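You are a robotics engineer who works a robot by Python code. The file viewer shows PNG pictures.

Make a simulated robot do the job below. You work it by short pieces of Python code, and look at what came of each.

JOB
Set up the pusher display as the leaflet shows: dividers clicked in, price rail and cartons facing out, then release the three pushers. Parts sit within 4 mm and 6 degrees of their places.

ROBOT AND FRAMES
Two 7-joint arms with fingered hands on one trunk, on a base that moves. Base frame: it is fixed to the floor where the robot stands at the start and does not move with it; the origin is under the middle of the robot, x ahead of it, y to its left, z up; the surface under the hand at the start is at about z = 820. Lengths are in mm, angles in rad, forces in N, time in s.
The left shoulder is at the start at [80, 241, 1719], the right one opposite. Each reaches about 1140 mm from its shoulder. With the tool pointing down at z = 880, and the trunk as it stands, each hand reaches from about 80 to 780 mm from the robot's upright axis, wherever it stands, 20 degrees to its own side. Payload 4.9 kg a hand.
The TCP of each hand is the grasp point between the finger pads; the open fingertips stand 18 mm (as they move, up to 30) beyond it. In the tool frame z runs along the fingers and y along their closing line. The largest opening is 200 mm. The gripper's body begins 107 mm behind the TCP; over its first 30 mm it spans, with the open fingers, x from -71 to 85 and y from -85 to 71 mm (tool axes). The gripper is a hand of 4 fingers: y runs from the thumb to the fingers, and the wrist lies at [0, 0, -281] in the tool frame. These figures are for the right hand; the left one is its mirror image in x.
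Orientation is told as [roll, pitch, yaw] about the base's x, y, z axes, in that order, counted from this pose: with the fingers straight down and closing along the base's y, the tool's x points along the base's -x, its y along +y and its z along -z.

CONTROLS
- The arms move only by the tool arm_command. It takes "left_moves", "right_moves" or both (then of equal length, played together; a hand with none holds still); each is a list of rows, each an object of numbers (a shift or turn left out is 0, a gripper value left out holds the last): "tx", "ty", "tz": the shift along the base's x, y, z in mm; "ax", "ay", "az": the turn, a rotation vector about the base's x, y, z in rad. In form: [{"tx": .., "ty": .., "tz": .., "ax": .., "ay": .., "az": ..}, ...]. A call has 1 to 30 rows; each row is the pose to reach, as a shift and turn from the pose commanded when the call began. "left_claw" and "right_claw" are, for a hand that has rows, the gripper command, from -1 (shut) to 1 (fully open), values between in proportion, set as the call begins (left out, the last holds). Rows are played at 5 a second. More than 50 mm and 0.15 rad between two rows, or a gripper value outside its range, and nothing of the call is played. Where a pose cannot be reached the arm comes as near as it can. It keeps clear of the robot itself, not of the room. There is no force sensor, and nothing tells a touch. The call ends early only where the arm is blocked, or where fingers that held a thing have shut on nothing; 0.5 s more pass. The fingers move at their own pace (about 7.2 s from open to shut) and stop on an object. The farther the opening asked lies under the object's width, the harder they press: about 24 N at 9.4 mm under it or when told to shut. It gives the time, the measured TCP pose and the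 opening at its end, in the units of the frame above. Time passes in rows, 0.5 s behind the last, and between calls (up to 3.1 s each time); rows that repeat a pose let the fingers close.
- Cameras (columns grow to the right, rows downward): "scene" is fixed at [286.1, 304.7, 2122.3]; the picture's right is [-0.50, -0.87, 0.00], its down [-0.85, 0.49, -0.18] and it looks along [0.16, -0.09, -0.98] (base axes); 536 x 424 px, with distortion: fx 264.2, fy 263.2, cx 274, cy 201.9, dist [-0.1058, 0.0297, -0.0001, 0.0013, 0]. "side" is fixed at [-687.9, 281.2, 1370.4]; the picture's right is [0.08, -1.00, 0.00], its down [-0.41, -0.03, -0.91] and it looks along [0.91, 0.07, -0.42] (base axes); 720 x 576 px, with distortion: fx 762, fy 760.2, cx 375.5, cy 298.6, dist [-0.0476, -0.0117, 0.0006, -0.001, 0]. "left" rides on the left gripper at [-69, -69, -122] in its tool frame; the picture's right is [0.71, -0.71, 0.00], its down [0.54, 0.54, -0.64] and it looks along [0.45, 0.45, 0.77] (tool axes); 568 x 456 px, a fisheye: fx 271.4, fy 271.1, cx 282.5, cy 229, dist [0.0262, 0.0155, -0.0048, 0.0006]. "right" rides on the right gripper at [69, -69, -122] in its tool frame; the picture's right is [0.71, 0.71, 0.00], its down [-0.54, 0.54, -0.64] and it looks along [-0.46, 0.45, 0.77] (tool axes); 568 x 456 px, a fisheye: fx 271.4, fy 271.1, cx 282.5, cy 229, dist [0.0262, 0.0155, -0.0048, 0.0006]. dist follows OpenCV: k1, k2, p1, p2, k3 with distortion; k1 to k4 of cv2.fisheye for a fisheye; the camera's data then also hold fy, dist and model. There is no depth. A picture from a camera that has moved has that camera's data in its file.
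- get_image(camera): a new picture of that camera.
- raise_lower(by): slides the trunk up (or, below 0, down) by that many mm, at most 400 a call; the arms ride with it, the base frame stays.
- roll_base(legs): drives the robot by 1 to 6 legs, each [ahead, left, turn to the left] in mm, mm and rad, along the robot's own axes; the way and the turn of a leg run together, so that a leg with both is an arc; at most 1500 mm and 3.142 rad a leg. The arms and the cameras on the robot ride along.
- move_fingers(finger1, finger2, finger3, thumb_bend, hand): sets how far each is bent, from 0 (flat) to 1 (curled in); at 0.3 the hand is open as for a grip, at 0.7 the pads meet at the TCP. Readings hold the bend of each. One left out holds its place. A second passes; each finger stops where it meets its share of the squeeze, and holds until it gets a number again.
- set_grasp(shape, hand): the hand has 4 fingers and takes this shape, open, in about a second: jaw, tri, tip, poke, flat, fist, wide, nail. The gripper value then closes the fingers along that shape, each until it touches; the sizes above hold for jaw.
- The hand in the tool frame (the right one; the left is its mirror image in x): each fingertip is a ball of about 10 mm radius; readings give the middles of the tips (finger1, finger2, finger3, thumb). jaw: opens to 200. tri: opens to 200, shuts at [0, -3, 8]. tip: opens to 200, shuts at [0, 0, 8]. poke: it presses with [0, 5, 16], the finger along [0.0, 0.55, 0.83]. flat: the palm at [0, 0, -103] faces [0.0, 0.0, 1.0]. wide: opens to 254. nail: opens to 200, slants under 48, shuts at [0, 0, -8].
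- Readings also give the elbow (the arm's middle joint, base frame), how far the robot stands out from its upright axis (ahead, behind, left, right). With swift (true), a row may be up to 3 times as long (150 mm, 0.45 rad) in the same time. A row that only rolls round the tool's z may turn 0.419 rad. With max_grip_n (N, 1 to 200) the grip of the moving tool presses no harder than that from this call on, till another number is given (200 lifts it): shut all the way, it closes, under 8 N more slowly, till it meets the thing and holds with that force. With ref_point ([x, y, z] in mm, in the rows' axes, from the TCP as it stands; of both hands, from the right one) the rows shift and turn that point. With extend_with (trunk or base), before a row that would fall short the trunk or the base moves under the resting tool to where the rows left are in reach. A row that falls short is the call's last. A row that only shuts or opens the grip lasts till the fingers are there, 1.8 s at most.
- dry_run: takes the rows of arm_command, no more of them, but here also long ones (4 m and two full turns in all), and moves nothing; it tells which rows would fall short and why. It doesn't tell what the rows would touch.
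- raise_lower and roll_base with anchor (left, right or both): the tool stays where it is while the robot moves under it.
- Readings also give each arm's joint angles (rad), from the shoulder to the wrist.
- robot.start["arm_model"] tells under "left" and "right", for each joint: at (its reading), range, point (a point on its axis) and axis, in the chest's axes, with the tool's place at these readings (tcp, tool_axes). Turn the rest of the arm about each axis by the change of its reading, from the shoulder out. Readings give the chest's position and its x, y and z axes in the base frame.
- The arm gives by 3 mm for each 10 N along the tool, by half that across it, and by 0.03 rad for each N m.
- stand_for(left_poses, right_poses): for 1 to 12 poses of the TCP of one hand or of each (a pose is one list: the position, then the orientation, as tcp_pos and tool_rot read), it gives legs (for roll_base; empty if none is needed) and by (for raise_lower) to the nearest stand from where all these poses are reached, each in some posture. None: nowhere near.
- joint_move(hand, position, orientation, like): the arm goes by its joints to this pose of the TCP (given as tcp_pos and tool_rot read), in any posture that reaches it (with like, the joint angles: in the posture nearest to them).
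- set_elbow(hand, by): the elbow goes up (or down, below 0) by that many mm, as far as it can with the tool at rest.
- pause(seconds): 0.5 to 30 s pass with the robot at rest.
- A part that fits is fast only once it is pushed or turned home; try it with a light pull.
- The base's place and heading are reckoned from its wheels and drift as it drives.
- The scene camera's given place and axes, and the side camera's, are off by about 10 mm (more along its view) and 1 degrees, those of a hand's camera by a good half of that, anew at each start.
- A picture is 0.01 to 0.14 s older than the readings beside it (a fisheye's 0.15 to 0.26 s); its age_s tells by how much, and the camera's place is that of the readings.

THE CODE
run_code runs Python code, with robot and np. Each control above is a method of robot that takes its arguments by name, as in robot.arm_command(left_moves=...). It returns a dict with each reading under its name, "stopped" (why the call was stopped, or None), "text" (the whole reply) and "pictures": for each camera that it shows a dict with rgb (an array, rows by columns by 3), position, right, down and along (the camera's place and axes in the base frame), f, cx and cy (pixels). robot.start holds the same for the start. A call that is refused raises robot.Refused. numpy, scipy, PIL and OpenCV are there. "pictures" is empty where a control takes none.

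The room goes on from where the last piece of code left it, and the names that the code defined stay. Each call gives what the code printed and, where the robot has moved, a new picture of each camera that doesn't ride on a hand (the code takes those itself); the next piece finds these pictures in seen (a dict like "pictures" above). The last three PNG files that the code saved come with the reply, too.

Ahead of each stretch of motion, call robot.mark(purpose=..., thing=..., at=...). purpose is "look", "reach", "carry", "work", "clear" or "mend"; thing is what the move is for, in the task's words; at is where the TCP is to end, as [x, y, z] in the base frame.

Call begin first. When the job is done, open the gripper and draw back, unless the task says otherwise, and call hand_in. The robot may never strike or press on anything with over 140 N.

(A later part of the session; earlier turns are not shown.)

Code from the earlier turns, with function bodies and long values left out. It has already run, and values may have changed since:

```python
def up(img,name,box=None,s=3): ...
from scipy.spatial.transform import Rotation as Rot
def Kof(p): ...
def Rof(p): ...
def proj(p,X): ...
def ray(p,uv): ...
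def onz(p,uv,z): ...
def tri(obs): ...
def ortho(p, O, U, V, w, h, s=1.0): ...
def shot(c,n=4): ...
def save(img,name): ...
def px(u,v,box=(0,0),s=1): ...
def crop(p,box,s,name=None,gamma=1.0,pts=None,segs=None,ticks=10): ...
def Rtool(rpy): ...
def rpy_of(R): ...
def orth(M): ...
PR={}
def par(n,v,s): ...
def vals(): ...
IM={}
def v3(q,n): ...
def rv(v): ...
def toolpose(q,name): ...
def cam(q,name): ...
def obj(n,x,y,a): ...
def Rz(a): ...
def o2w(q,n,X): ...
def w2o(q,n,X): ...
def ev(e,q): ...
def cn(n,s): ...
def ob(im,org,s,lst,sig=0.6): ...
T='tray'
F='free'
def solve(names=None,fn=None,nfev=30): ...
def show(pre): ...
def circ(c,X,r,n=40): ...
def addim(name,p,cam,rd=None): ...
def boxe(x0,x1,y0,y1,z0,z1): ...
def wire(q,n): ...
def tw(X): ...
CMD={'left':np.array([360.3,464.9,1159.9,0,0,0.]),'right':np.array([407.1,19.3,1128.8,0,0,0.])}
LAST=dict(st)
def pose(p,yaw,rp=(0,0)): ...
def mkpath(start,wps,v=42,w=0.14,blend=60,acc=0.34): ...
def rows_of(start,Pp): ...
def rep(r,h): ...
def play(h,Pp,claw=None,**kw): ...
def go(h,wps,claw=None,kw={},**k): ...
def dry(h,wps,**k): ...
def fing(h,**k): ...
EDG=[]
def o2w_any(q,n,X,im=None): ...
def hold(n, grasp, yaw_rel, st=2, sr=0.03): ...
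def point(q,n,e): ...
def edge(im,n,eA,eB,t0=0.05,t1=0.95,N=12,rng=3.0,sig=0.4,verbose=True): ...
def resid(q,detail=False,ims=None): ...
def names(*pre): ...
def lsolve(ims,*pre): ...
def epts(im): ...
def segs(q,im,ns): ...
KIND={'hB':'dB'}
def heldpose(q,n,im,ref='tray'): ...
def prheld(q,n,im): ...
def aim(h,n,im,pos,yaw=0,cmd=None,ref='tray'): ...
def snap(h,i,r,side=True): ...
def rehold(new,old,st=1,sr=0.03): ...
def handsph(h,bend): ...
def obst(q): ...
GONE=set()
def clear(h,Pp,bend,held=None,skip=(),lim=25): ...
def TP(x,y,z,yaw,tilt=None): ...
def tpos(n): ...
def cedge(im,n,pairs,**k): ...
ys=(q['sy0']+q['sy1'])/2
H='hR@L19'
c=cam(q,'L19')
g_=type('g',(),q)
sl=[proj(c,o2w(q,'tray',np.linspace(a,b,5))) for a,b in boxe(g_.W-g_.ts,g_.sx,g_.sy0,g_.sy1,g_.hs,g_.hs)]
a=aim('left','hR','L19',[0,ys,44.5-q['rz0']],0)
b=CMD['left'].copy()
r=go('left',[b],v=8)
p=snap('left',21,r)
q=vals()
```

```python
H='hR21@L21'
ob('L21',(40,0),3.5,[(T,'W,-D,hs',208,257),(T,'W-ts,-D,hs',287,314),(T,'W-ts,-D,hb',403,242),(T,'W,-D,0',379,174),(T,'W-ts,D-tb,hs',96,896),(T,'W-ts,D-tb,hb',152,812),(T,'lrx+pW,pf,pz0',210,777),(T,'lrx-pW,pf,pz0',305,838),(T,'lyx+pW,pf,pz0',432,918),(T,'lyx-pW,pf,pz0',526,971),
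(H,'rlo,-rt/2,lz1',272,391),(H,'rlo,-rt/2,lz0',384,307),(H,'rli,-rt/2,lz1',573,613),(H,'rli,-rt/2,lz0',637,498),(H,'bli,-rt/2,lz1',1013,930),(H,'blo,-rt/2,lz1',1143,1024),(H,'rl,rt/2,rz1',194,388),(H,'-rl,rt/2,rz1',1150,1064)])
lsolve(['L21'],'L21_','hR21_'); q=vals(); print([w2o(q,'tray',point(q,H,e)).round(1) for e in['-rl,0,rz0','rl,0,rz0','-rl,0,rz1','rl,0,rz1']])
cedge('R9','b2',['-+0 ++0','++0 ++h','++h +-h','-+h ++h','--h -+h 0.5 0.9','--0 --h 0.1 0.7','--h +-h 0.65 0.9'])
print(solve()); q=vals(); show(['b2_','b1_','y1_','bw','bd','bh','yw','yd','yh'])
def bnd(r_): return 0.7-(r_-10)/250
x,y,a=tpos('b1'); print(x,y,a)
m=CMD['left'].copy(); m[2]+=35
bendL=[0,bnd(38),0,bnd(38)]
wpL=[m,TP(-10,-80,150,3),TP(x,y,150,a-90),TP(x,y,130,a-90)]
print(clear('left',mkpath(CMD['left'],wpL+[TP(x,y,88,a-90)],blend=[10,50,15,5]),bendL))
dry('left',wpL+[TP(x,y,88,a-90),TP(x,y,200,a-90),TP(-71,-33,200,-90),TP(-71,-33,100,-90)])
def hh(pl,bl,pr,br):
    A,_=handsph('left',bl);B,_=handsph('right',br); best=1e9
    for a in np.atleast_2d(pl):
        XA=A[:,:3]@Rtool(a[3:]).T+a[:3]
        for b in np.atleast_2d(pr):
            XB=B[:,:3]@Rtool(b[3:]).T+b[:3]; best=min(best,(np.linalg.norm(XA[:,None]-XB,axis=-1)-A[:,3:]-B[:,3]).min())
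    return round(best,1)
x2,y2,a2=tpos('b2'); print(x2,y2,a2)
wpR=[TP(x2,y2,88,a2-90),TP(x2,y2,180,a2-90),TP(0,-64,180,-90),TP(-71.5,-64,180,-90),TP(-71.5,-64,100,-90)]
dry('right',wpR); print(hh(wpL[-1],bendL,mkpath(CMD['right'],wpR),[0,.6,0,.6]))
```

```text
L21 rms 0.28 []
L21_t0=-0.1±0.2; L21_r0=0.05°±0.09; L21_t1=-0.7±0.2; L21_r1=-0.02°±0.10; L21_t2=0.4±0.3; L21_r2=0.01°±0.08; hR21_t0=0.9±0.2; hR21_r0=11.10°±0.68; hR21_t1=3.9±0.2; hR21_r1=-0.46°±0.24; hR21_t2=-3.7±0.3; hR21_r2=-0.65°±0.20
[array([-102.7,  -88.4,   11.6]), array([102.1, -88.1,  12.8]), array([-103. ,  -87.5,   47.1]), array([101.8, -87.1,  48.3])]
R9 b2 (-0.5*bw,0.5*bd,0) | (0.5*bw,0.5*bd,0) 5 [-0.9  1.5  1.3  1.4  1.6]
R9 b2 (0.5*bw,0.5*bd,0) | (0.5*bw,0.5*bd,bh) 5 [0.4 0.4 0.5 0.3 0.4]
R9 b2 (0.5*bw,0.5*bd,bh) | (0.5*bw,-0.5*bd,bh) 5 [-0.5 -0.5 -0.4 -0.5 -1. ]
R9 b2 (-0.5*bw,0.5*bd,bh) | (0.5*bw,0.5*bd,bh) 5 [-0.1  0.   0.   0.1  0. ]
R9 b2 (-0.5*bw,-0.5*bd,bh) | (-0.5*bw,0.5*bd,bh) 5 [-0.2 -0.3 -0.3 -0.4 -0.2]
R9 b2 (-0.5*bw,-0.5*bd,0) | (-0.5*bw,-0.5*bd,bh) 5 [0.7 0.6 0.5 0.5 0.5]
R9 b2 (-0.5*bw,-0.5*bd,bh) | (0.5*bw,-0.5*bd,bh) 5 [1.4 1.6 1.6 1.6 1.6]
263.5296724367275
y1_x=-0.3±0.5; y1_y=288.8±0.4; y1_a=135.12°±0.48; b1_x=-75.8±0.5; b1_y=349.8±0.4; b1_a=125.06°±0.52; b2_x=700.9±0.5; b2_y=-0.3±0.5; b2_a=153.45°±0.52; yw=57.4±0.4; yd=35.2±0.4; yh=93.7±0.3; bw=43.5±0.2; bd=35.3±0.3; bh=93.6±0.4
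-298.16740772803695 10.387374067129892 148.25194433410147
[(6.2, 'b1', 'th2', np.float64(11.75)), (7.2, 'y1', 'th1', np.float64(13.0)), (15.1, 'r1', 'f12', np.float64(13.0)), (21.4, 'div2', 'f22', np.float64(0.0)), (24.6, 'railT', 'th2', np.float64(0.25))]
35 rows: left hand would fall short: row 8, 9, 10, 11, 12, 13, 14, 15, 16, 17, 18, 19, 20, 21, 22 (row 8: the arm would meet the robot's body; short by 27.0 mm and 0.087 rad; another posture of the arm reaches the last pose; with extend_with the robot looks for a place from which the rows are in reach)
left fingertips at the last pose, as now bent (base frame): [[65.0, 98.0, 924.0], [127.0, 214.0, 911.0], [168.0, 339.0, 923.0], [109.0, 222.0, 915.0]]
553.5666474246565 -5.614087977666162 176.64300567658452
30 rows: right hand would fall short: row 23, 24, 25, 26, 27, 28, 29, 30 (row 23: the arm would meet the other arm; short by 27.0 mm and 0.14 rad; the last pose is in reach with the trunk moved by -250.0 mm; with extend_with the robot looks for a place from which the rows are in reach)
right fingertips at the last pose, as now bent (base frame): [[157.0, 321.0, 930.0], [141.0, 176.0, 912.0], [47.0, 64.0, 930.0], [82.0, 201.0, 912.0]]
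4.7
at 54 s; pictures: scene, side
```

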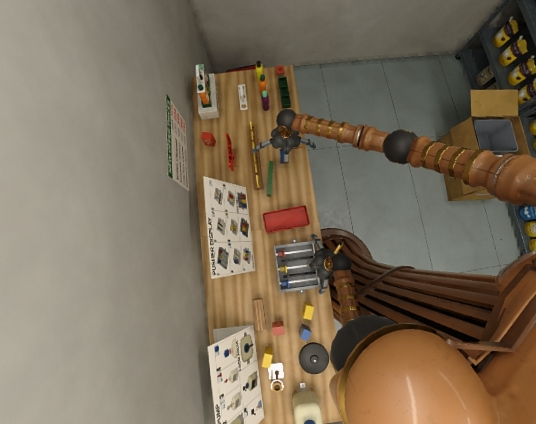

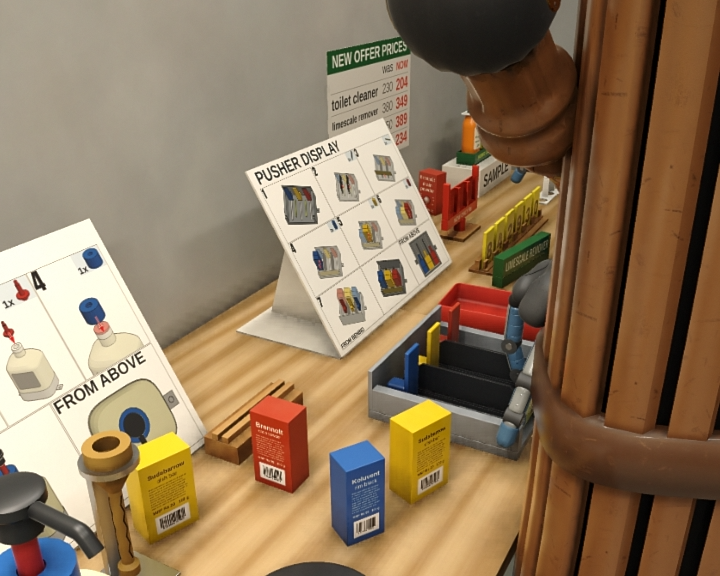

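```python
AM=robot.start['arm_model']
def fk(h,qq,chest=None):
    m=AM[h]; chest=np.array(LAST['chest position'] if chest is None else chest); Rc=np.array(LAST['chest axes']).T
    R=np.eye(3); t=np.zeros(3); pts=[];axs=[]
    for i in range(7):
        p=np.array(m['point'][i]); a=np.array(m['axis'][i]); a=a/np.linalg.norm(a); pts.append(R@p+t); axs.append(R@a)
        Ri=rv(a*(qq[i]-m['at'][i])); t=t+R@(p-Ri@p); R=R@Ri
    tcp=R@np.array(m['tcp'])+t; Rt=R@np.array(m['tool_axes']).T
    return chest+Rc@tcp,Rc@Rt,chest+np.array(pts)@Rc.T,np.array(axs)@Rc.T
def ik(h,p,q0,fix=None,chest=None):
    qq=np.array(q0,float)
    if fix is not None: qq[fix[0]]=fix[1]
    for _ in range(60):
        t,Rt,P_,A=fk(h,qq,chest); e=np.r_[(p[:3]-t)/300,Rot.from_matrix(Rtool(p[3:])@Rt.T).as_rotvec()]
        if np.linalg.norm(e)<1e-4: break
        J=np.vstack([np.cross(A,t-P_).T/300,A.T])
        if fix is not None: J[:,fix[0]]=0
        d=J.T@np.linalg.solve(J@J.T+1e-4*np.eye(6),e); qq+=d*min(1,0.3/np.abs(d).max())
    return qq,np.linalg.norm(e),P_[3]
print(fk('left',LAST['left_joint angles'])[0],LAST['left_tcp_pos'])
qq=LAST['left_joint angles']
for p_ in mkpath(CMD['left'],wpL,blend=[10,50,15,5]):
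    qq,e,el=ik('left',p_,qq); print(p_[:3].round(),qq.round(2),el.round())
q1=qq
for j in np.arange(q1[2],1.6,0.2):
    q1,e,el=ik('left',wpL[-1],q1,(2,j)); print('fam',q1.round(2),round(e,3),el.round())
def dryq(h,wps,**k):
    Pp=mkpath(CMD[h],wps,**k); n=len(Pp)
    if n>30: Pp=Pp[np.linspace(0,n-1,30).round().astype(int)]
    r=robot.dry_run(**{h+'_moves':rows_of(CMD[h],Pp)}); return n,r['text'].split('\n')[0][:330]
print(robot.dry_run(left_moves=[{'tz':10}]).keys())
for yaw in(a-90,a-180):
  for via in [[],[TP(-100,50,150,yaw/3)],[TP(-120,130,150,yaw/3),TP(-250,110,150,yaw*.7)]]:
    print(round(yaw),len(via),dryq('left',[m,TP(-10,-70,150,0)]+via+[TP(x,y,150,yaw),TP(x,y,88,yaw)]))
```

```text
[158.839 136.589 859.253] [158.8, 139.2, 858.4]
[159. 141. 870.] [-0.13 -0.71 -0.29  1.82 -0.39 -1.17  1.67] [-178.  261. 1354.]
[159. 142. 897.] [-0.14 -0.74 -0.29  1.91 -0.37 -1.22  1.65] [-189.  264. 1362.]
[155. 149. 937.] [-0.15 -0.79 -0.23  2.05 -0.24 -1.28  1.57] [-207.  272. 1377.]
[136. 168. 965.] [-0.14 -0.87 -0.16  2.15 -0.13 -1.29  1.57] [-233.  274. 1401.]
[106. 194. 969.] [-0.1  -0.96 -0.1   2.18 -0.09 -1.22  1.61] [-261.  268. 1430.]
[ 75. 221. 969.] [-0.07 -1.04 -0.04  2.18 -0.04 -1.15  1.65] [-282.  260. 1457.]
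[ 44. 247. 969.] [-0.03 -1.1   0.02  2.18  0.02 -1.08  1.69] [-300.  251. 1482.]
[ 14. 273. 969.] [-0.01 -1.16  0.09  2.17  0.09 -1.01  1.73] [-313.  244. 1504.]
[-17. 300. 969.] [ 0.01 -1.21  0.15  2.15  0.18 -0.95  1.76] [-323.  238. 1523.]
[-47. 325. 969.] [ 0.03 -1.25  0.22  2.12  0.27 -0.89  1.79] [-330.  235. 1539.]
[-69. 344. 968.] [ 0.03 -1.27  0.27  2.09  0.34 -0.86  1.81] [-334.  235. 1549.]
[-76. 350. 955.] [ 0.03 -1.25  0.28  2.04  0.36 -0.83  1.82] [-332.  236. 1542.]
[-76. 350. 949.] [ 0.03 -1.24  0.27  2.02  0.36 -0.83  1.81] [-330.  236. 1538.]
fam [ 0.03 -1.24  0.27  2.02  0.36 -0.83  1.81] 0.0 [-330.  236. 1538.]
fam [ 0.9  -0.92  0.47  2.02  0.4  -1.19  0.82] 0.037 [-204.   22. 1447.]
fam [ 0.87 -0.92  0.67  2.05  0.52 -1.3   0.75] 0.331 [ -50.   -6. 1365.]
fam [ 0.84 -0.9   0.87  2.11  0.64 -1.46  0.77] 0.598 [ -51.   29. 1344.]
fam [ 0.82 -0.81  1.07  2.19  0.9  -1.75  0.93] 0.847 [ -47.   78. 1320.]
fam [ 0.84 -0.56  1.27  2.25  1.24 -2.21  1.15] 1.263 [  -9.  167. 1285.]
fam [ 0.76 -0.32  1.47  2.28  1.58 -2.67  1.44] 1.515 [  42.  255. 1273.]
dict_keys(['stopped', 'text', 'every row is in reach', 'left fingertips at the last pose, as now bent (base frame)', 'pictures'])
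58 0 (14, "left hand would fall short: row 9, 10, 11, 12 (row 9: the arm would meet the robot's body; short by 6.0 mm and 0.017 rad; another posture of the arm reaches the last pose; with extend_with the robot looks for a place from which the rows are in reach)")
58 1 (15, "left hand would fall short: row 12 (row 12: the arm would meet the robot's body; short by 30.0 mm and 0.087 rad; another posture of the arm reaches the last pose; with extend_with the robot looks for a place from which the rows are in reach)")
58 2 (17, "left hand would fall short: row 14 (row 14: the arm would meet the robot's body; short by 10.0 mm and 0.035 rad; another posture of the arm reaches the last pose; with extend_with the robot looks for a place from which the rows are in reach)")
-32 0 (14, 'every row is in reach')
-32 1 (15, "left hand would fall short: row 12 (row 12: the arm would meet the robot's body; short by 31.0 mm and 0.052 rad; another posture of the arm reaches the last pose; with extend_with the robot looks for a place from which the rows are in reach)")
-32 2 (17, "left hand would fall short: row 14 (row 14: the arm would meet the robot's body; short by 10.0 mm and 0.017 rad; another posture of the arm reaches the last pose; with extend_with the robot looks for a place from which the rows are in reach)")
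at 54 s; pictures: scene, side
```

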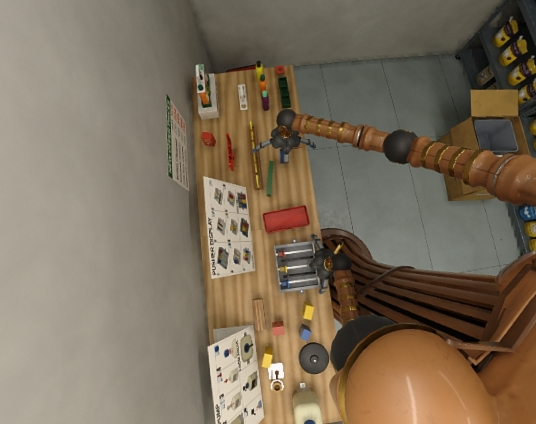

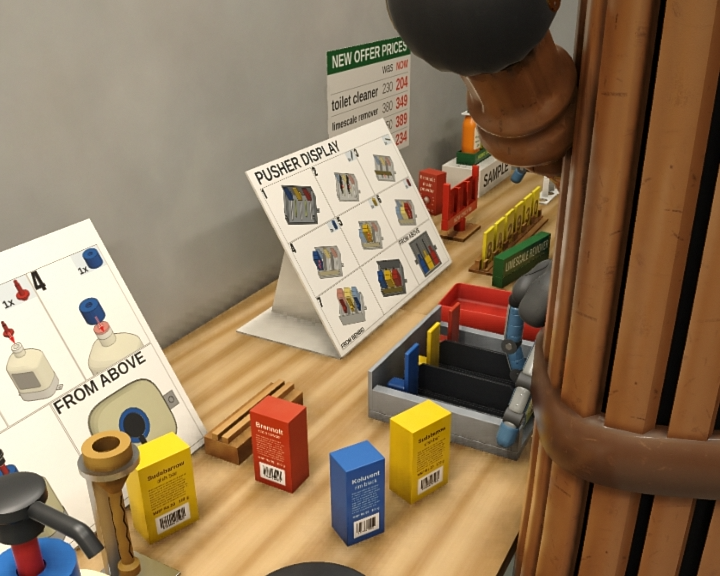

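```python
robot.mark(purpose='clear',thing='price rail',at=list(CMD['left'][:3]+[0,0,100]))
r=fing('left',finger1=0,finger3=0,finger2=bnd(38),thumb_bend=bnd(38))
t,Rt=toolpose(q,'R9'); offR=CMD['right'][:3]-t; print(offR)
x2,y2,a2=tpos('b2'); g=TP(x2,y2,88,a2-90); g[:3]+=offR
print(clear('right',g,[0,bnd(42),0,bnd(40)]))
robot.mark(purpose='reach',thing='blue carton',at=list(g[:3]))
r=fing('right',finger1=0,finger3=0,finger2=bnd(38),thumb_bend=bnd(40))
r=go('right',[g],v=25)
p=snap('right',22,r); q=vals()
crop(p,(130,50,430,300),4,'a.png',gamma=0.7,segs=segs(q,'R22',['b2']),ticks=20)
crop(shot('left'),(40,0,450,340),2.5,'b.png',gamma=0.7,ticks=20)
```

```text
t=55.7 left stop=None tcp=[159.0, 140.0, 857.7] err=[-0.2 -1.4  1.5] [-0.002 -0.004  0.001] w=131.4 bend=[0.05, 0.61, 0.03, 0.59]
   tips=[[-140.0, 0.2, -10.8], [-1.0, 31.2, 9.6], [139.8, -0.1, -9.0], [-0.1, -39.6, 7.6]]
   q=[-0.129, -0.693, -0.304, 1.784, -0.396, -1.14, 1.695] elbow=[-176.9, 260.3, 1350.4] chest=[4.0, 0.5, 1719.1]
[ 1.157 -0.764  1.153]
[(8.9, 'b2', 'f22', np.float64(0.0)), (12.2, 'digits', 'f32', np.float64(0.0))]
t=57.2 right stop=None tcp=[699.1, 0.2, 955.9] err=[-1.9  0.8  1.7] [ 0.004  0.003 -0.   ] w=132.1 bend=[0.04, 0.58, 0.03, 0.57]
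   tips=[[139.6, 0.5, -10.5], [0.1, 39.9, 8.0], [-139.9, -0.8, -10.0], [-0.3, -42.8, 8.6]]
   q=[0.04, 0.663, -0.969, 0.838, 0.559, -1.297, -2.039] elbow=[377.3, -217.0, 1380.9] chest=[3.9, 0.5, 1719.1]
t=58.5 right stop=None tcp=[699.0, 0.1, 908.4] err=[-3.   1.1  0.4] [-0.001  0.003 -0.001] w=132.1 bend=[0.04, 0.58, 0.03, 0.57]
   tips=[[139.6, 0.5, -10.5], [0.1, 39.9, 8.0], [-139.9, -0.8, -10.0], [-0.3, -42.8, 8.6]]
   q=[-0.082, 0.707, -0.932, 0.585, 0.609, -1.136, -2.086] elbow=[384.1, -185.7, 1392.6] chest=[4.0, 0.9, 1719.1]
R22 pose from picture [699.696  -1.083 906.619] [-0.001 -0.     1.107] reading [699.    0.1 908.4] [0.002 0.002 1.106]
at 58 s; pictures: scene, side, a.png, b.png
```

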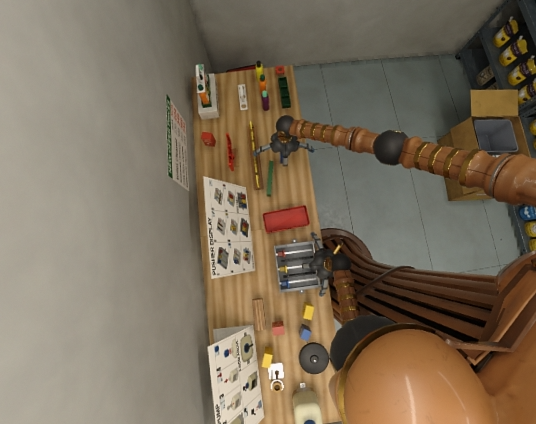

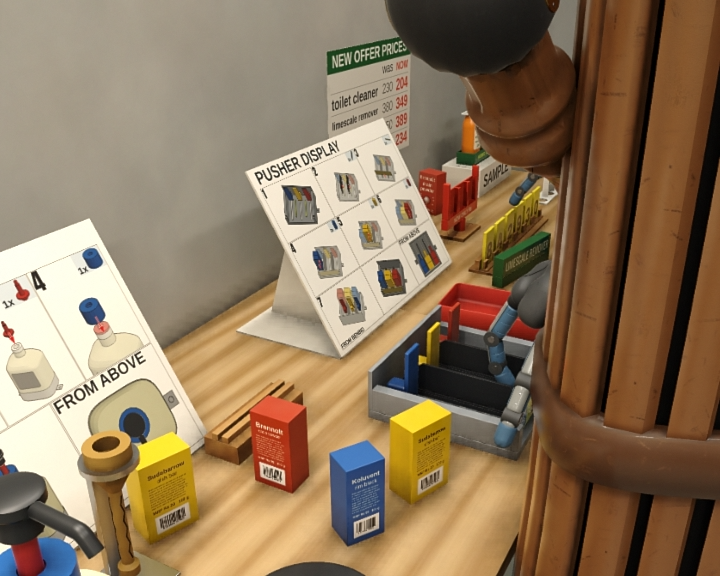

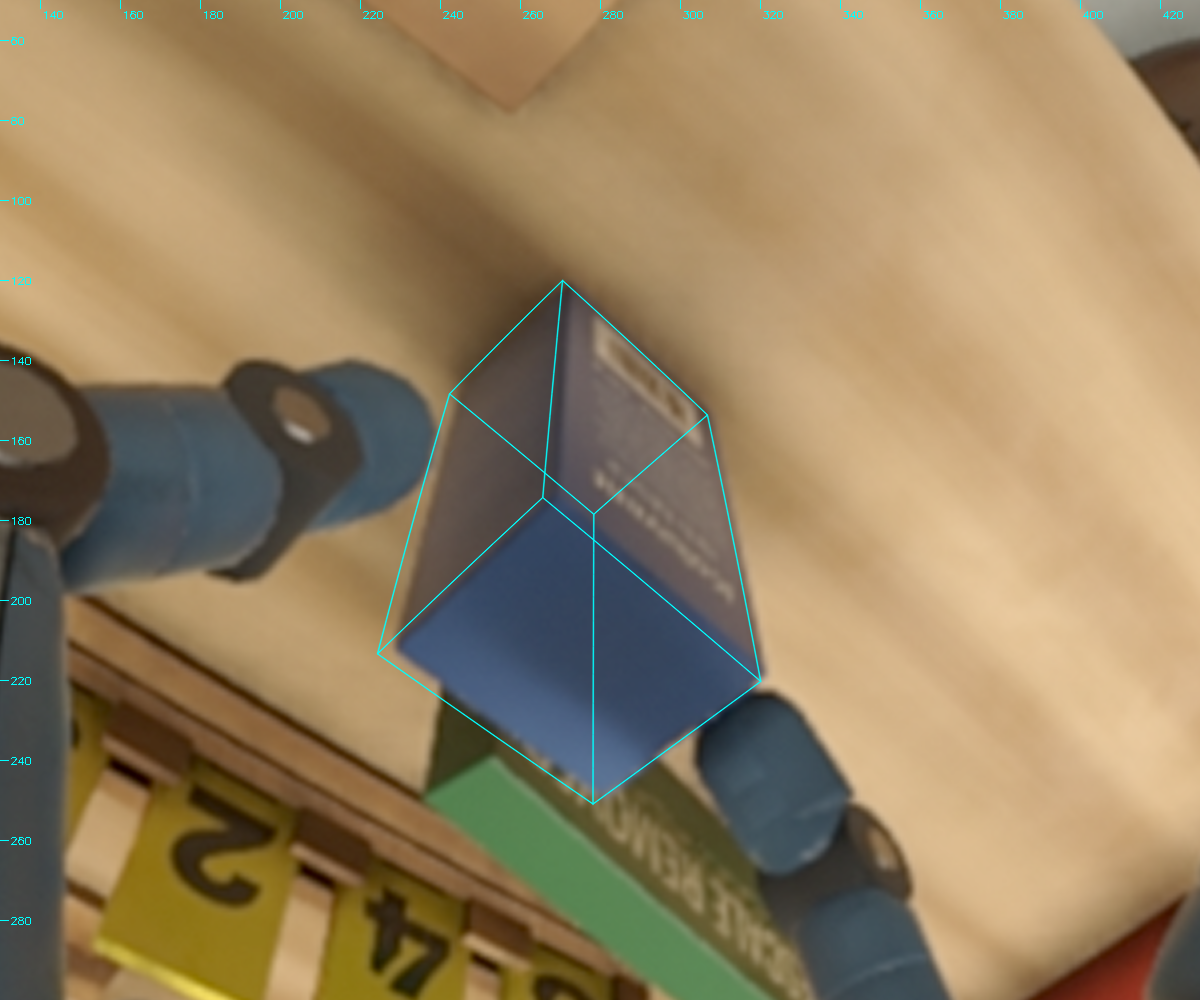

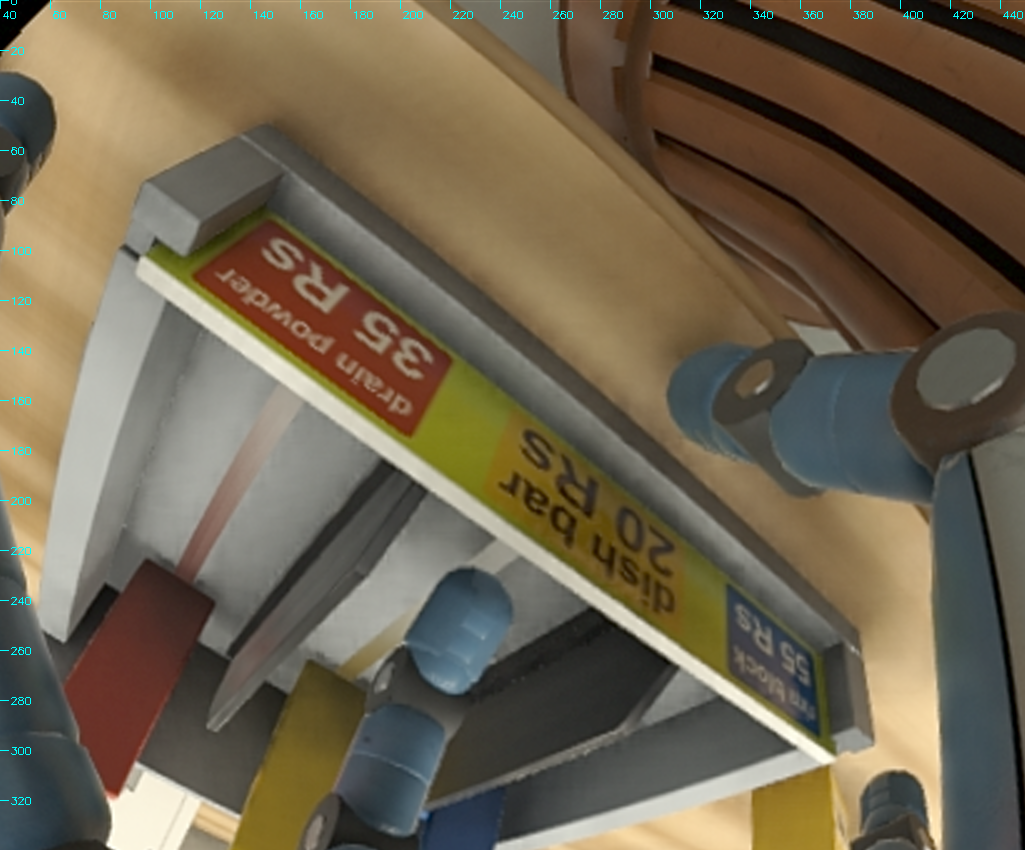

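```python
for i in range(3): PR[f'R22_t{i}'][2]=2
ob('R22',(130,50),4,[('b2','--h',393,648),('b2','-+h',557,496),('b2','++h',765,676),('b2','+-h',596,801),(F,'g3',494,757),(F,'g4',424,798)])
lsolve(['R22'],'R22_')
cedge('R22','b2',['++0 ++h','++h +-h 0.45 0.9','--h -+h','--0 --h','--h +-h'])
lsolve(['R22','R9','R0','R1'],'R22_','R9_','b2_','bw','bd'); q=vals()
def intool(im,n,z=80):
    q=vals(); t,Rt=toolpose(q,im); return Rt.T@(o2w(q,n,[0,0,z])-t), np.degrees(rpy_of(Rt)[2]-q[n+'_a'])%360
c,ya=intool('R22','b2'); print(c,ya)
assert abs(c[0])<3 and abs(c[1])<4
def pinch(h,w,c,sq=3.0): return fing(h,finger2=bnd(w/2+10-sq+c),thumb_bend=bnd(w/2+10-sq-c))
r=pinch('right',q['bw'],c[1])
p=snap('right',23,r,False)
crop(p,(130,50,430,300),3,'a.png',gamma=0.7,segs=segs(vals(),'R22',['b2']),ticks=20)
```

```text
R22 rms 0.87 [('free', 'g3', array([1.3, 1.1])), ('free', 'g4', array([0.6, 1.3]))]
R22_t0=1.5±0.2; R22_r0=0.07°±0.11; R22_t1=-0.8±0.6; R22_r1=0.04°±0.11; R22_t2=2.8±0.8; R22_r2=0.14°±0.11
R22 b2 (0.5*bw,0.5*bd,0) | (0.5*bw,0.5*bd,bh) 5 [-0.2 -0.2 -0.2 -0.3 -0.4]
R22 b2 (0.5*bw,0.5*bd,bh) | (0.5*bw,-0.5*bd,bh) 5 [ 0.1  0.  -1.  -0.9 -1.4]
R22 b2 (-0.5*bw,-0.5*bd,bh) | (-0.5*bw,0.5*bd,bh) 5 [-0.7 -0.1 -0.2 -0.1 -0.1]
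R22 b2 (-0.5*bw,-0.5*bd,0) | (-0.5*bw,-0.5*bd,bh) 5 [-0.6  2.  -0.8 -0.8 -1.1]
R22 b2 (-0.5*bw,-0.5*bd,bh) | (0.5*bw,-0.5*bd,bh) 5 [-0.2  0.3  0.1  2.2  0. ]
R0 rms 0.42 []
R1 rms 0.51 []
R1 edges rms 0.18 []
R22 rms 0.71 [('free', 'g4', array([0.2, 1.2]))]
R22 edges rms 0.76 [('b2', '(-0.5*bw,-0.5*bd,0)', '(-0.5*bw,-0.5*bd,bh)', array([ 0.5, -2.1,  0.7,  0.7,  1.1])), ('b2', '(-0.5*bw,-0.5*bd,bh)', '(0.5*bw,-0.5*bd,bh)', array([ 0.3, -0.2,  0.1, -2. ,  0.2]))]
R9 edges rms 0.45 [('b2', '(-0.5*bw,0.5*bd,0)', '(0.5*bw,0.5*bd,0)', array([ 1.2, -1.1, -0.8, -0.8, -0.9]))]
b2_x=700.2±0.3; b2_y=-0.0±0.3; b2_a=153.19°±0.30; bw=43.5±0.2; bd=35.4±0.2; R9_t0=-0.7±0.3; R9_r0=-0.12°±0.10; R9_t1=-0.1±0.4; R9_r1=0.04°±0.10; R9_t2=-0.1±0.5; R9_r2=-0.00°±0.11; R22_t0=0.9±0.3; R22_r0=0.04°±0.11; R22_t1=-0.3±0.6; R22_r1=-0.01°±0.10; R22_t2=2.4±0.7; R22_r2=0.08°±0.11
[-0.663  0.376 11.086] 270.2835678379517
t=59.7 right stop=None tcp=[699.1, -0.1, 908.2] err=[-2.9  0.9  0.2] [ 0.     0.    -0.001] w=129.3 bend=[0.04, 0.62, 0.03, 0.61]
   tips=[[139.6, 0.5, -10.5], [-0.7, 29.0, 7.8], [-139.9, -0.8, -10.0], [0.6, -32.0, 8.2]]
   q=[-0.08, 0.705, -0.932, 0.586, 0.607, -1.134, -2.084] elbow=[384.8, -186.1, 1394.7] chest=[4.1, 0.7, 1719.1]
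R23 pose from picture [699.813  -1.37  906.374] [-0.003 -0.001  1.107] reading [699.1  -0.1 908.2] [0.    0.    1.106]
at 60 s; pictures: scene, side, a.png
```

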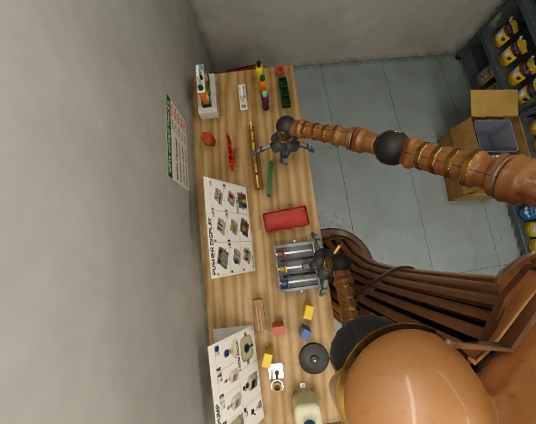

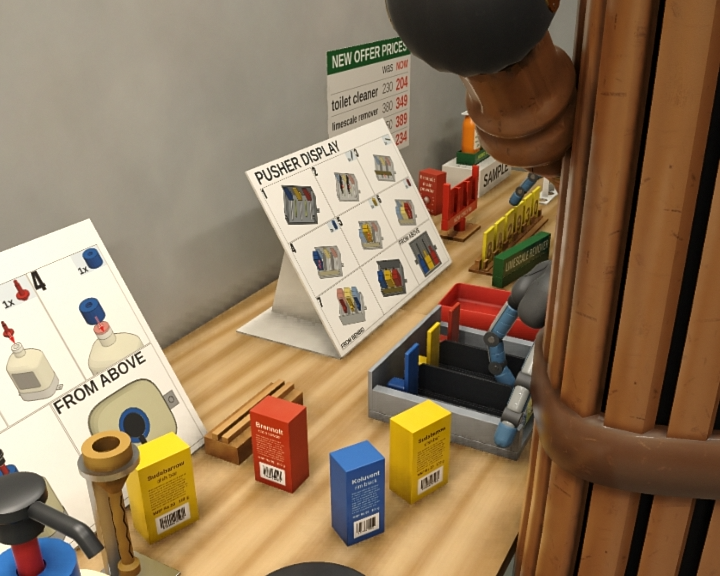

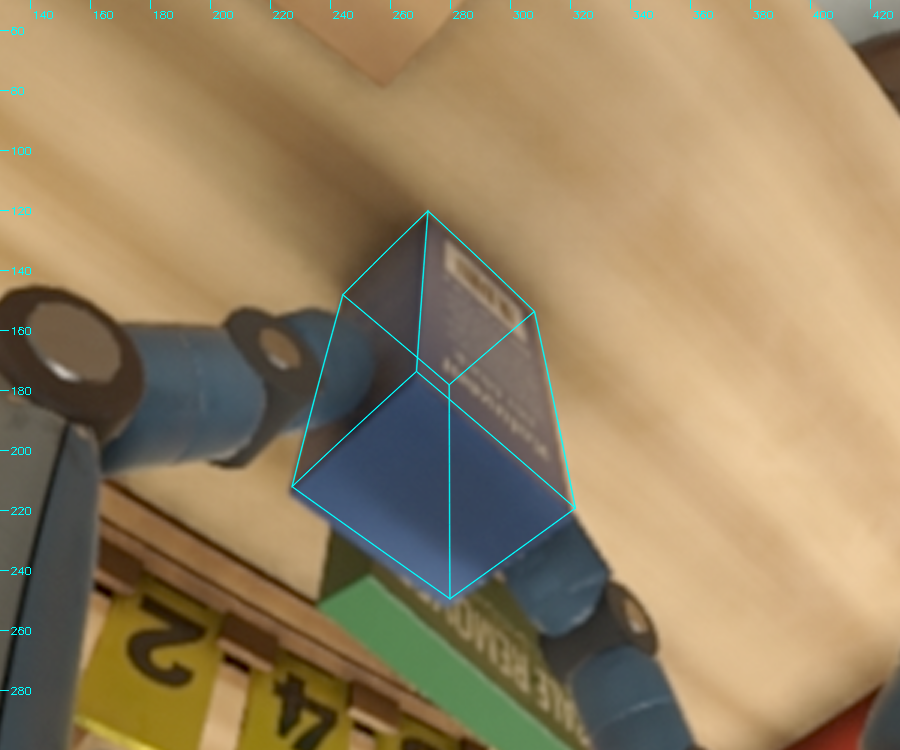

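```python
hold('hb2',[0,0,91],270.3,st=[1.5,1.5,1.5],sr=[0.05,0.05,0.03]); KIND['hb2']='b2'; GONE.add('b2')
robot.mark(purpose='carry',thing='blue carton',at=list(CMD['right'][:3]+[0,0,100]))
r=robot.raise_lower(by=100)
for h in CMD: CMD[h][2]+=100
rep(r,['left','right']); print(r['trunk travel left (down, up)'])
p=snap('right',24,r,False); q=vals()
crop(p,(130,50,430,300),3,'a.png',gamma=0.7,segs=segs(q,'R24',['hb2@R24']),ticks=20)
x,y,a=tpos('b1')
for yaw,e in((a-90,-90),(a-180,-180)):
  for via in [[],[TP(-150,0,142,yaw/2)]]:
    w1=via+[TP(x,y,138,yaw)]
    print(round(yaw),len(via),dryq('left',w1+[TP(x,y,88,yaw)]))
    print('   ',dryq('left',w1+[TP(x,y,88,yaw),TP(x,y,192,yaw),TP(-71,-64,192,e),TP(-71,-64,100,e)]))
```

```text
t=61.4 left stop=None tcp=[158.3, 138.8, 957.6] err=[-0.9 -2.6  1.4] [-0.004 -0.005  0.003] w=131.5 bend=[0.05, 0.58, 0.03, 0.59]
   tips=[[-140.0, 0.2, -10.8], [0.1, 39.2, 8.1], [139.8, -0.1, -9.0], [-0.1, -39.1, 7.7]]
   q=[-0.138, -0.689, -0.302, 1.782, -0.394, -1.141, 1.703] elbow=[-171.7, 261.0, 1448.7] chest=[4.8, 0.6, 1819.0]
t=61.4 right stop=None tcp=[700.8, -1.9, 1008.4] err=[-1.2 -0.9  0.4] [-0.    -0.004 -0.001] w=128.9 bend=[0.04, 0.62, 0.03, 0.63]
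   tips=[[139.6, 0.5, -10.5], [2.3, 31.6, 7.8], [-139.9, -0.8, -10.0], [0.6, -28.6, 8.3]]
   q=[-0.073, 0.712, -0.965, 0.586, 0.632, -1.129, -2.077] elbow=[385.5, -184.4, 1495.0] chest=[4.8, 0.6, 1819.0]
[-837.0, 3.0]
R24 pose from picture [ 700.349   -2.005 1006.339] [-0.003 -0.     1.106] reading [ 700.8   -1.9 1008.4] [-0.004 -0.002  1.106]
58 0 (12, 'every row is in reach')
    (32, 'every row is in reach')
58 1 (12, 'every row is in reach')
    (32, 'every row is in reach')
-32 0 (12, 'every row is in reach')
    (32, 'every row is in reach')
-32 1 (12, 'every row is in reach')
    (32, 'every row is in reach')
at 61 s; pictures: scene, side, a.png
```

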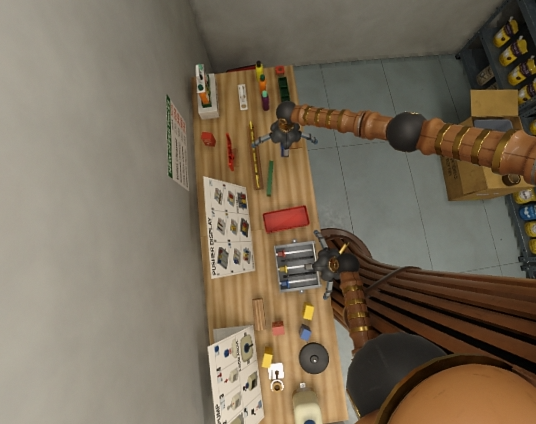

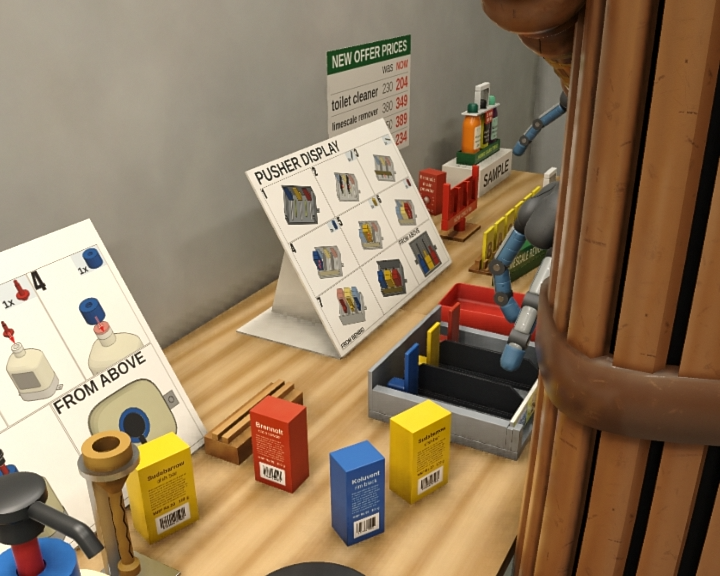

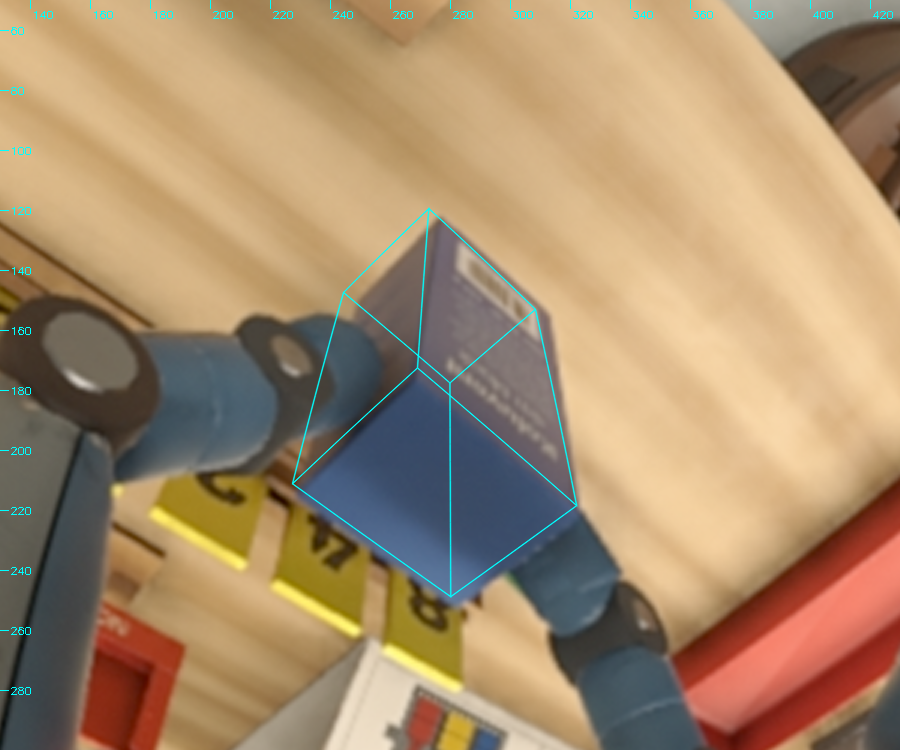

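```python
OFF={'left':np.array([0,2.0,-1.2,0,0,0]),'right':np.array([1.2,0,-0.5,0,0,0])}
def TL(*a,**k): return TP(*a,**k)+OFF['left']
def TR(*a,**k): return TP(*a,**k)+OFF['right']
wp=[TL(-150,-20,142,(a-90)/2),TL(x,y,132,a-90)]
print(clear('left',mkpath(CMD['left'],wp),bendL),dryq('left',wp))
robot.mark(purpose='reach',thing='blue carton',at=list(TL(x,y,88,0)[:3]))
r=go('left',wp)
p=snap('left',25,r); q=vals()
crop(p,(60,0,470,340),3,'a.png',gamma=0.8,segs=segs(q,'L25',['b1','y1','r1','y2']),ticks=20)
```

```text
[(20.5, 'b1', 'f22', np.float64(8.25)), (21.2, 'y1', 'th2', np.float64(7.75))] (11, 'every row is in reach')
t=64.1 left stop=None tcp=[-76.5, 349.8, 949.6] err=[-0.7 -2.  -0. ] [ 0.001 -0.002 -0.002] w=131.5 bend=[0.04, 0.58, 0.03, 0.59]
   tips=[[-140.0, 0.2, -10.8], [0.1, 39.2, 8.1], [139.8, -0.1, -9.0], [-0.1, -39.1, 7.7]]
   q=[-0.021, -1.082, 0.23, 1.74, 0.319, -0.693, 1.843] elbow=[-296.7, 257.2, 1572.7] chest=[3.4, 1.4, 1818.6]
L25 pose from picture [-76.503 351.071 949.992] [ 0.    -0.002  0.609] reading [-76.5 349.8 949.6] [ 0.    -0.002  0.61 ]
at 64 s; pictures: scene, side, a.png
```

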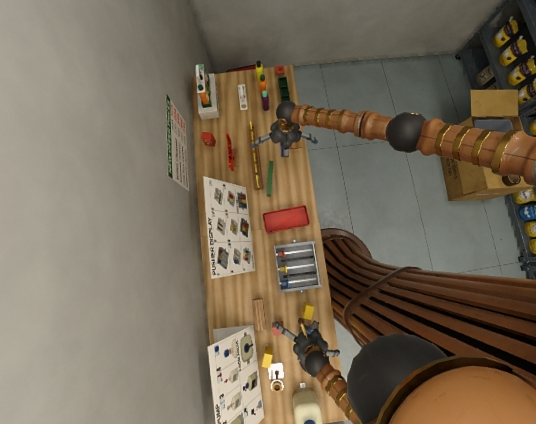

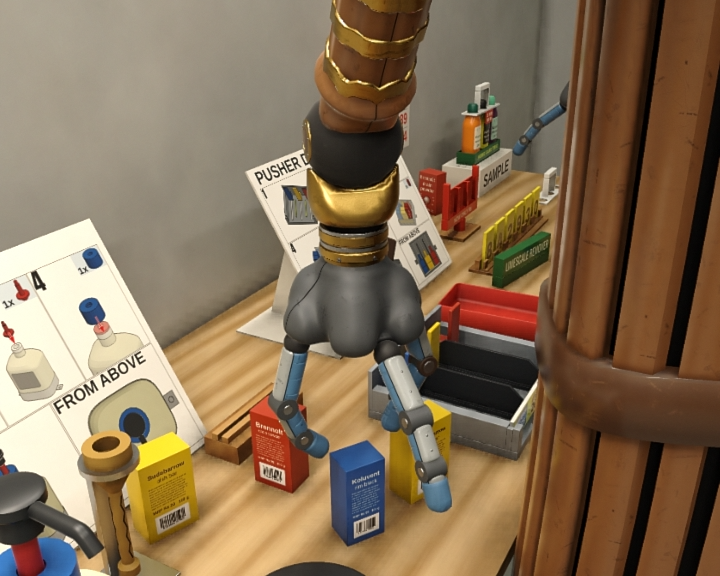

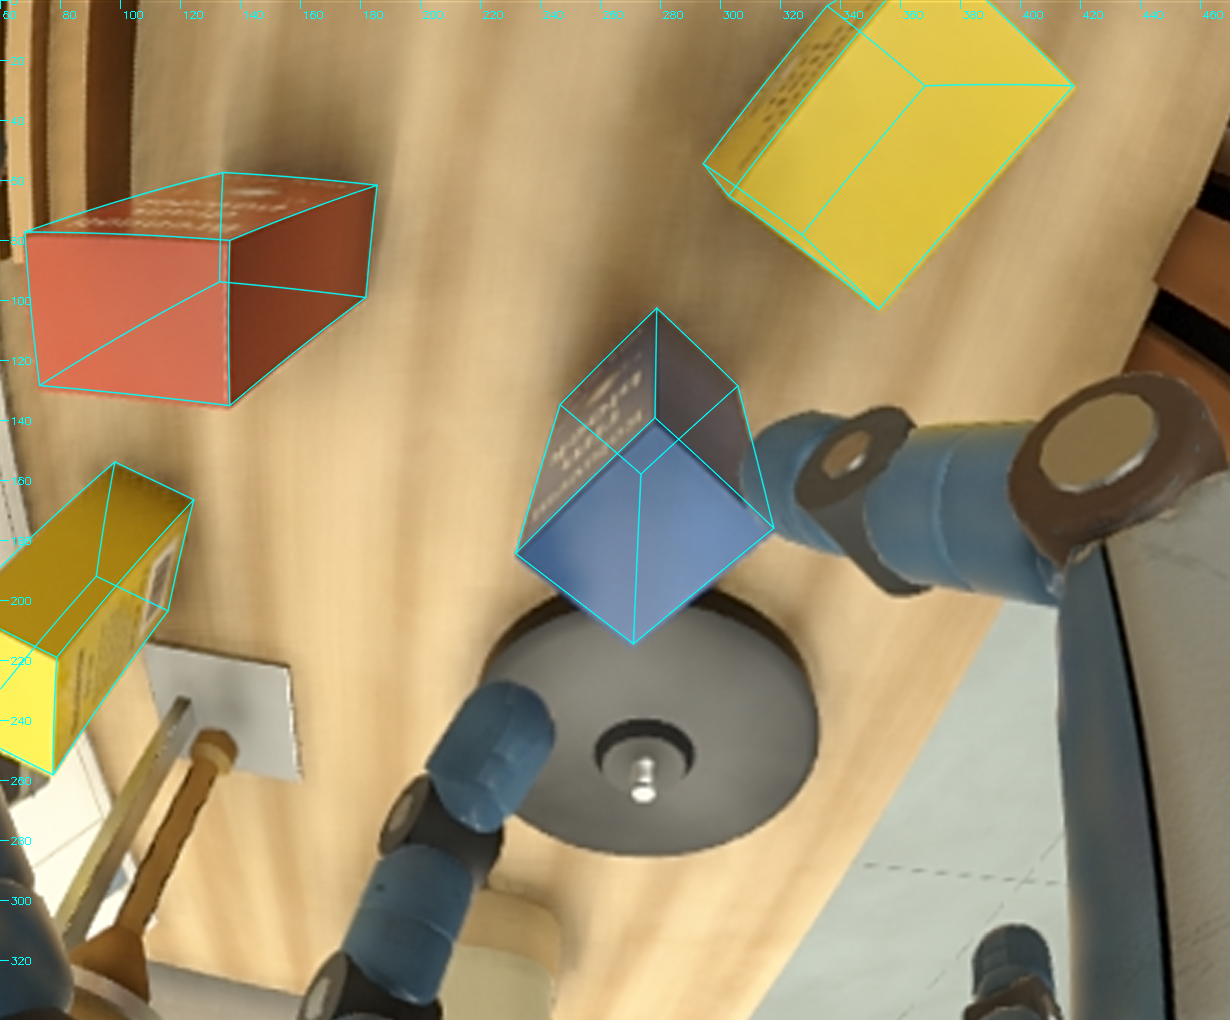

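```python
def vis_edges(im,n,z0=0):
    # silhouette and visible edges of a carton
    q=vals(); c=cam(q,im); kind=KIND.get(n.split('@')[0],n); Pn=lambda s:point(q,n,cn(kind,s))
    ctr=(Pn('--0')+Pn('++h'))/2; F_={'top':['--h','-+h','++h','+-h'],'f':['--0','+-0','+-h','--h'],'b':['-+0','++0','++h','-+h'],'l':['--0','-+0','-+h','--h'],'r':['+-0','++0','++h','+-h']}
    E=set()
    for f in F_.values():
        fc=np.mean([Pn(s) for s in f],0); nn=(fc-ctr)/np.linalg.norm(fc-ctr); v=c['position']-fc
        if nn@v/np.linalg.norm(v)>0.0:
            for i in range(4): E.add(' '.join(sorted([f[i],f[(i+1)%4]])))
    return sorted(E)
for n in ['r1']: cedge('L25',n,vis_edges('L25',n),verbose=False)
cedge('L25','b1',['+-0 --0','--0 -+0','+-0 +-h','+-h ++h','++h -+h','+-h --h','--h -+h 0.1 0.7'],verbose=False)
cedge('L25','y1',['+-h ++h','++h -+h','+-0 --0'],verbose=False); cedge('L25','y2',['--0 -+0','-+0 ++0','++0 ++h','-+h ++h'],verbose=False)
lsolve(['L25','S0','L16','L10','L0'],'L25_','b1_','y1_','y2_','r1_'); q=vals()
OFF['left'][:3]=CMD['left'][:3]-toolpose(q,'L25')[0]; print(OFF)
x,y,a=tpos('b1')
r=go('left',[TL(x,y,89,a-90)],v=25)
r=pinch('left',q['bw'],0)
p=snap('left',26,r,False)
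crop(p,(130,50,430,300),3,'b.png',gamma=0.7,segs=segs(vals(),'L26',['b1']),ticks=20)
hold('hb1',[0,0,89],270,st=[1.5,2,1.5],sr=[0.05,0.05,0.04]); KIND['hb1']='b1'; GONE.add('b1')
wp=[TL(x,y,206,a-90),TL(-71.5,-62,206,-90),TL(-71.5,-62,152,-90)]
Pp=mkpath(CMD['left'],wp,blend=[35,25]); print(len(Pp),clear('left',Pp,[0,.62,0,.62],'hb1',skip=('table',)),dryq('left',wp,blend=[35,25]))
```

```text
L0 rms 0.38 []
L10 rms 0.47 []
L10 edges rms 0.19 []
L16 rms 0.59 [('rail', 'blo,-rt/2,lz1', array([1.1, 1.5]))]
L16 edges rms 0.42 [('rail', '-rl,-rt/2,rz1', 'rl,-rt/2,rz1', array([-0.5, -0.2, -0.1, -0.3,  0.2, -1. , -1.1, -1.2, -1. , -0.8, -0.1]))]
L25 edges rms 0.43 [('r1', '(0.5*rw,-0.5*rd,0)', '(0.5*rw,-0.5*rd,rh)', array([-0.2, -0.4,  1.5, -0.3, -0.5])), ('y2', '(-0.5*yw,0.5*yd,0)', '(0.5*yw,0.5*yd,0)', array([ 0.4, -0.1, -1.3, -1.2, -1.2])), ('y2', '(0.5*yw,0.5*yd,0)', '(0.5*yw,0.5*yd,yh)', array([-1.6,  0.3,  0.3,  0.3,  0.2]))]
S0 rms 0.39 [('rail', 'rlo,-rt/2,lz0', array([-0.1,  1.9]))]
S0 edges rms 0.05 []
r1_x=1.0±0.2; r1_y=444.2±0.1; r1_a=66.98°±0.23; y1_x=-0.1±0.2; y1_y=288.7±0.2; y1_a=135.29°±0.37; y2_x=-84.1±0.2; y2_y=551.8±0.2; y2_a=137.32°±0.41; b1_x=-75.7±0.2; b1_y=350.0±0.1; b1_a=125.06°±0.35; L25_t0=0.6±0.2; L25_r0=0.03°±0.07; L25_t1=-0.1±0.2; L25_r1=0.24°±0.07; L25_t2=-0.8±0.3; L25_r2=0.02°±0.07
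{'left': array([0.102, 1.525, 0.596, 0.   , 0.   , 0.   ]), 'right': array([ 1.2,  0. , -0.5,  0. ,  0. ,  0. ])}
t=65.5 left stop=None tcp=[-75.6, 350.2, 909.7] err=[ 0.  -1.3  1.3] [ 0.     0.    -0.002] w=131.5 bend=[0.04, 0.58, 0.03, 0.59]
   tips=[[-140.0, 0.2, -10.8], [0.1, 39.2, 8.1], [139.8, -0.1, -9.0], [-0.1, -39.1, 7.7]]
   q=[-0.042, -1.005, 0.225, 1.606, 0.323, -0.635, 1.838] elbow=[-276.0, 264.3, 1543.8] chest=[3.6, 1.5, 1818.9]
t=66.7 left stop=None tcp=[-75.8, 350.3, 909.6] err=[-0.2 -1.2  1.2] [ 0.     0.    -0.002] w=129.0 bend=[0.04, 0.62, 0.03, 0.61]
   tips=[[-140.0, 0.2, -10.8], [-1.1, 30.6, 8.3], [139.8, -0.1, -9.0], [0.3, -30.3, 8.0]]
   q=[-0.04, -1.005, 0.225, 1.606, 0.321, -0.635, 1.838] elbow=[-276.0, 264.3, 1543.8] chest=[3.5, 1.7, 1818.9]
L26 pose from picture [-77.013 351.478 908.938] [ 0.    -0.001  0.611] reading [-75.8 350.3 909.6] [0.   0.   0.61]
25 [(11.5, 'div1', 'held', np.float64(24.0)), (18.3, 'railT', 'held', np.float64(24.0)), (20.5, 'wallL', 'held', np.float64(24.0)), (22.7, 'r1', 'f12', np.float64(0.0)), (23.1, 'y1', 'th1', np.float64(0.0))] (25, 'every row is in reach')
at 67 s; pictures: scene, side, b.png
```

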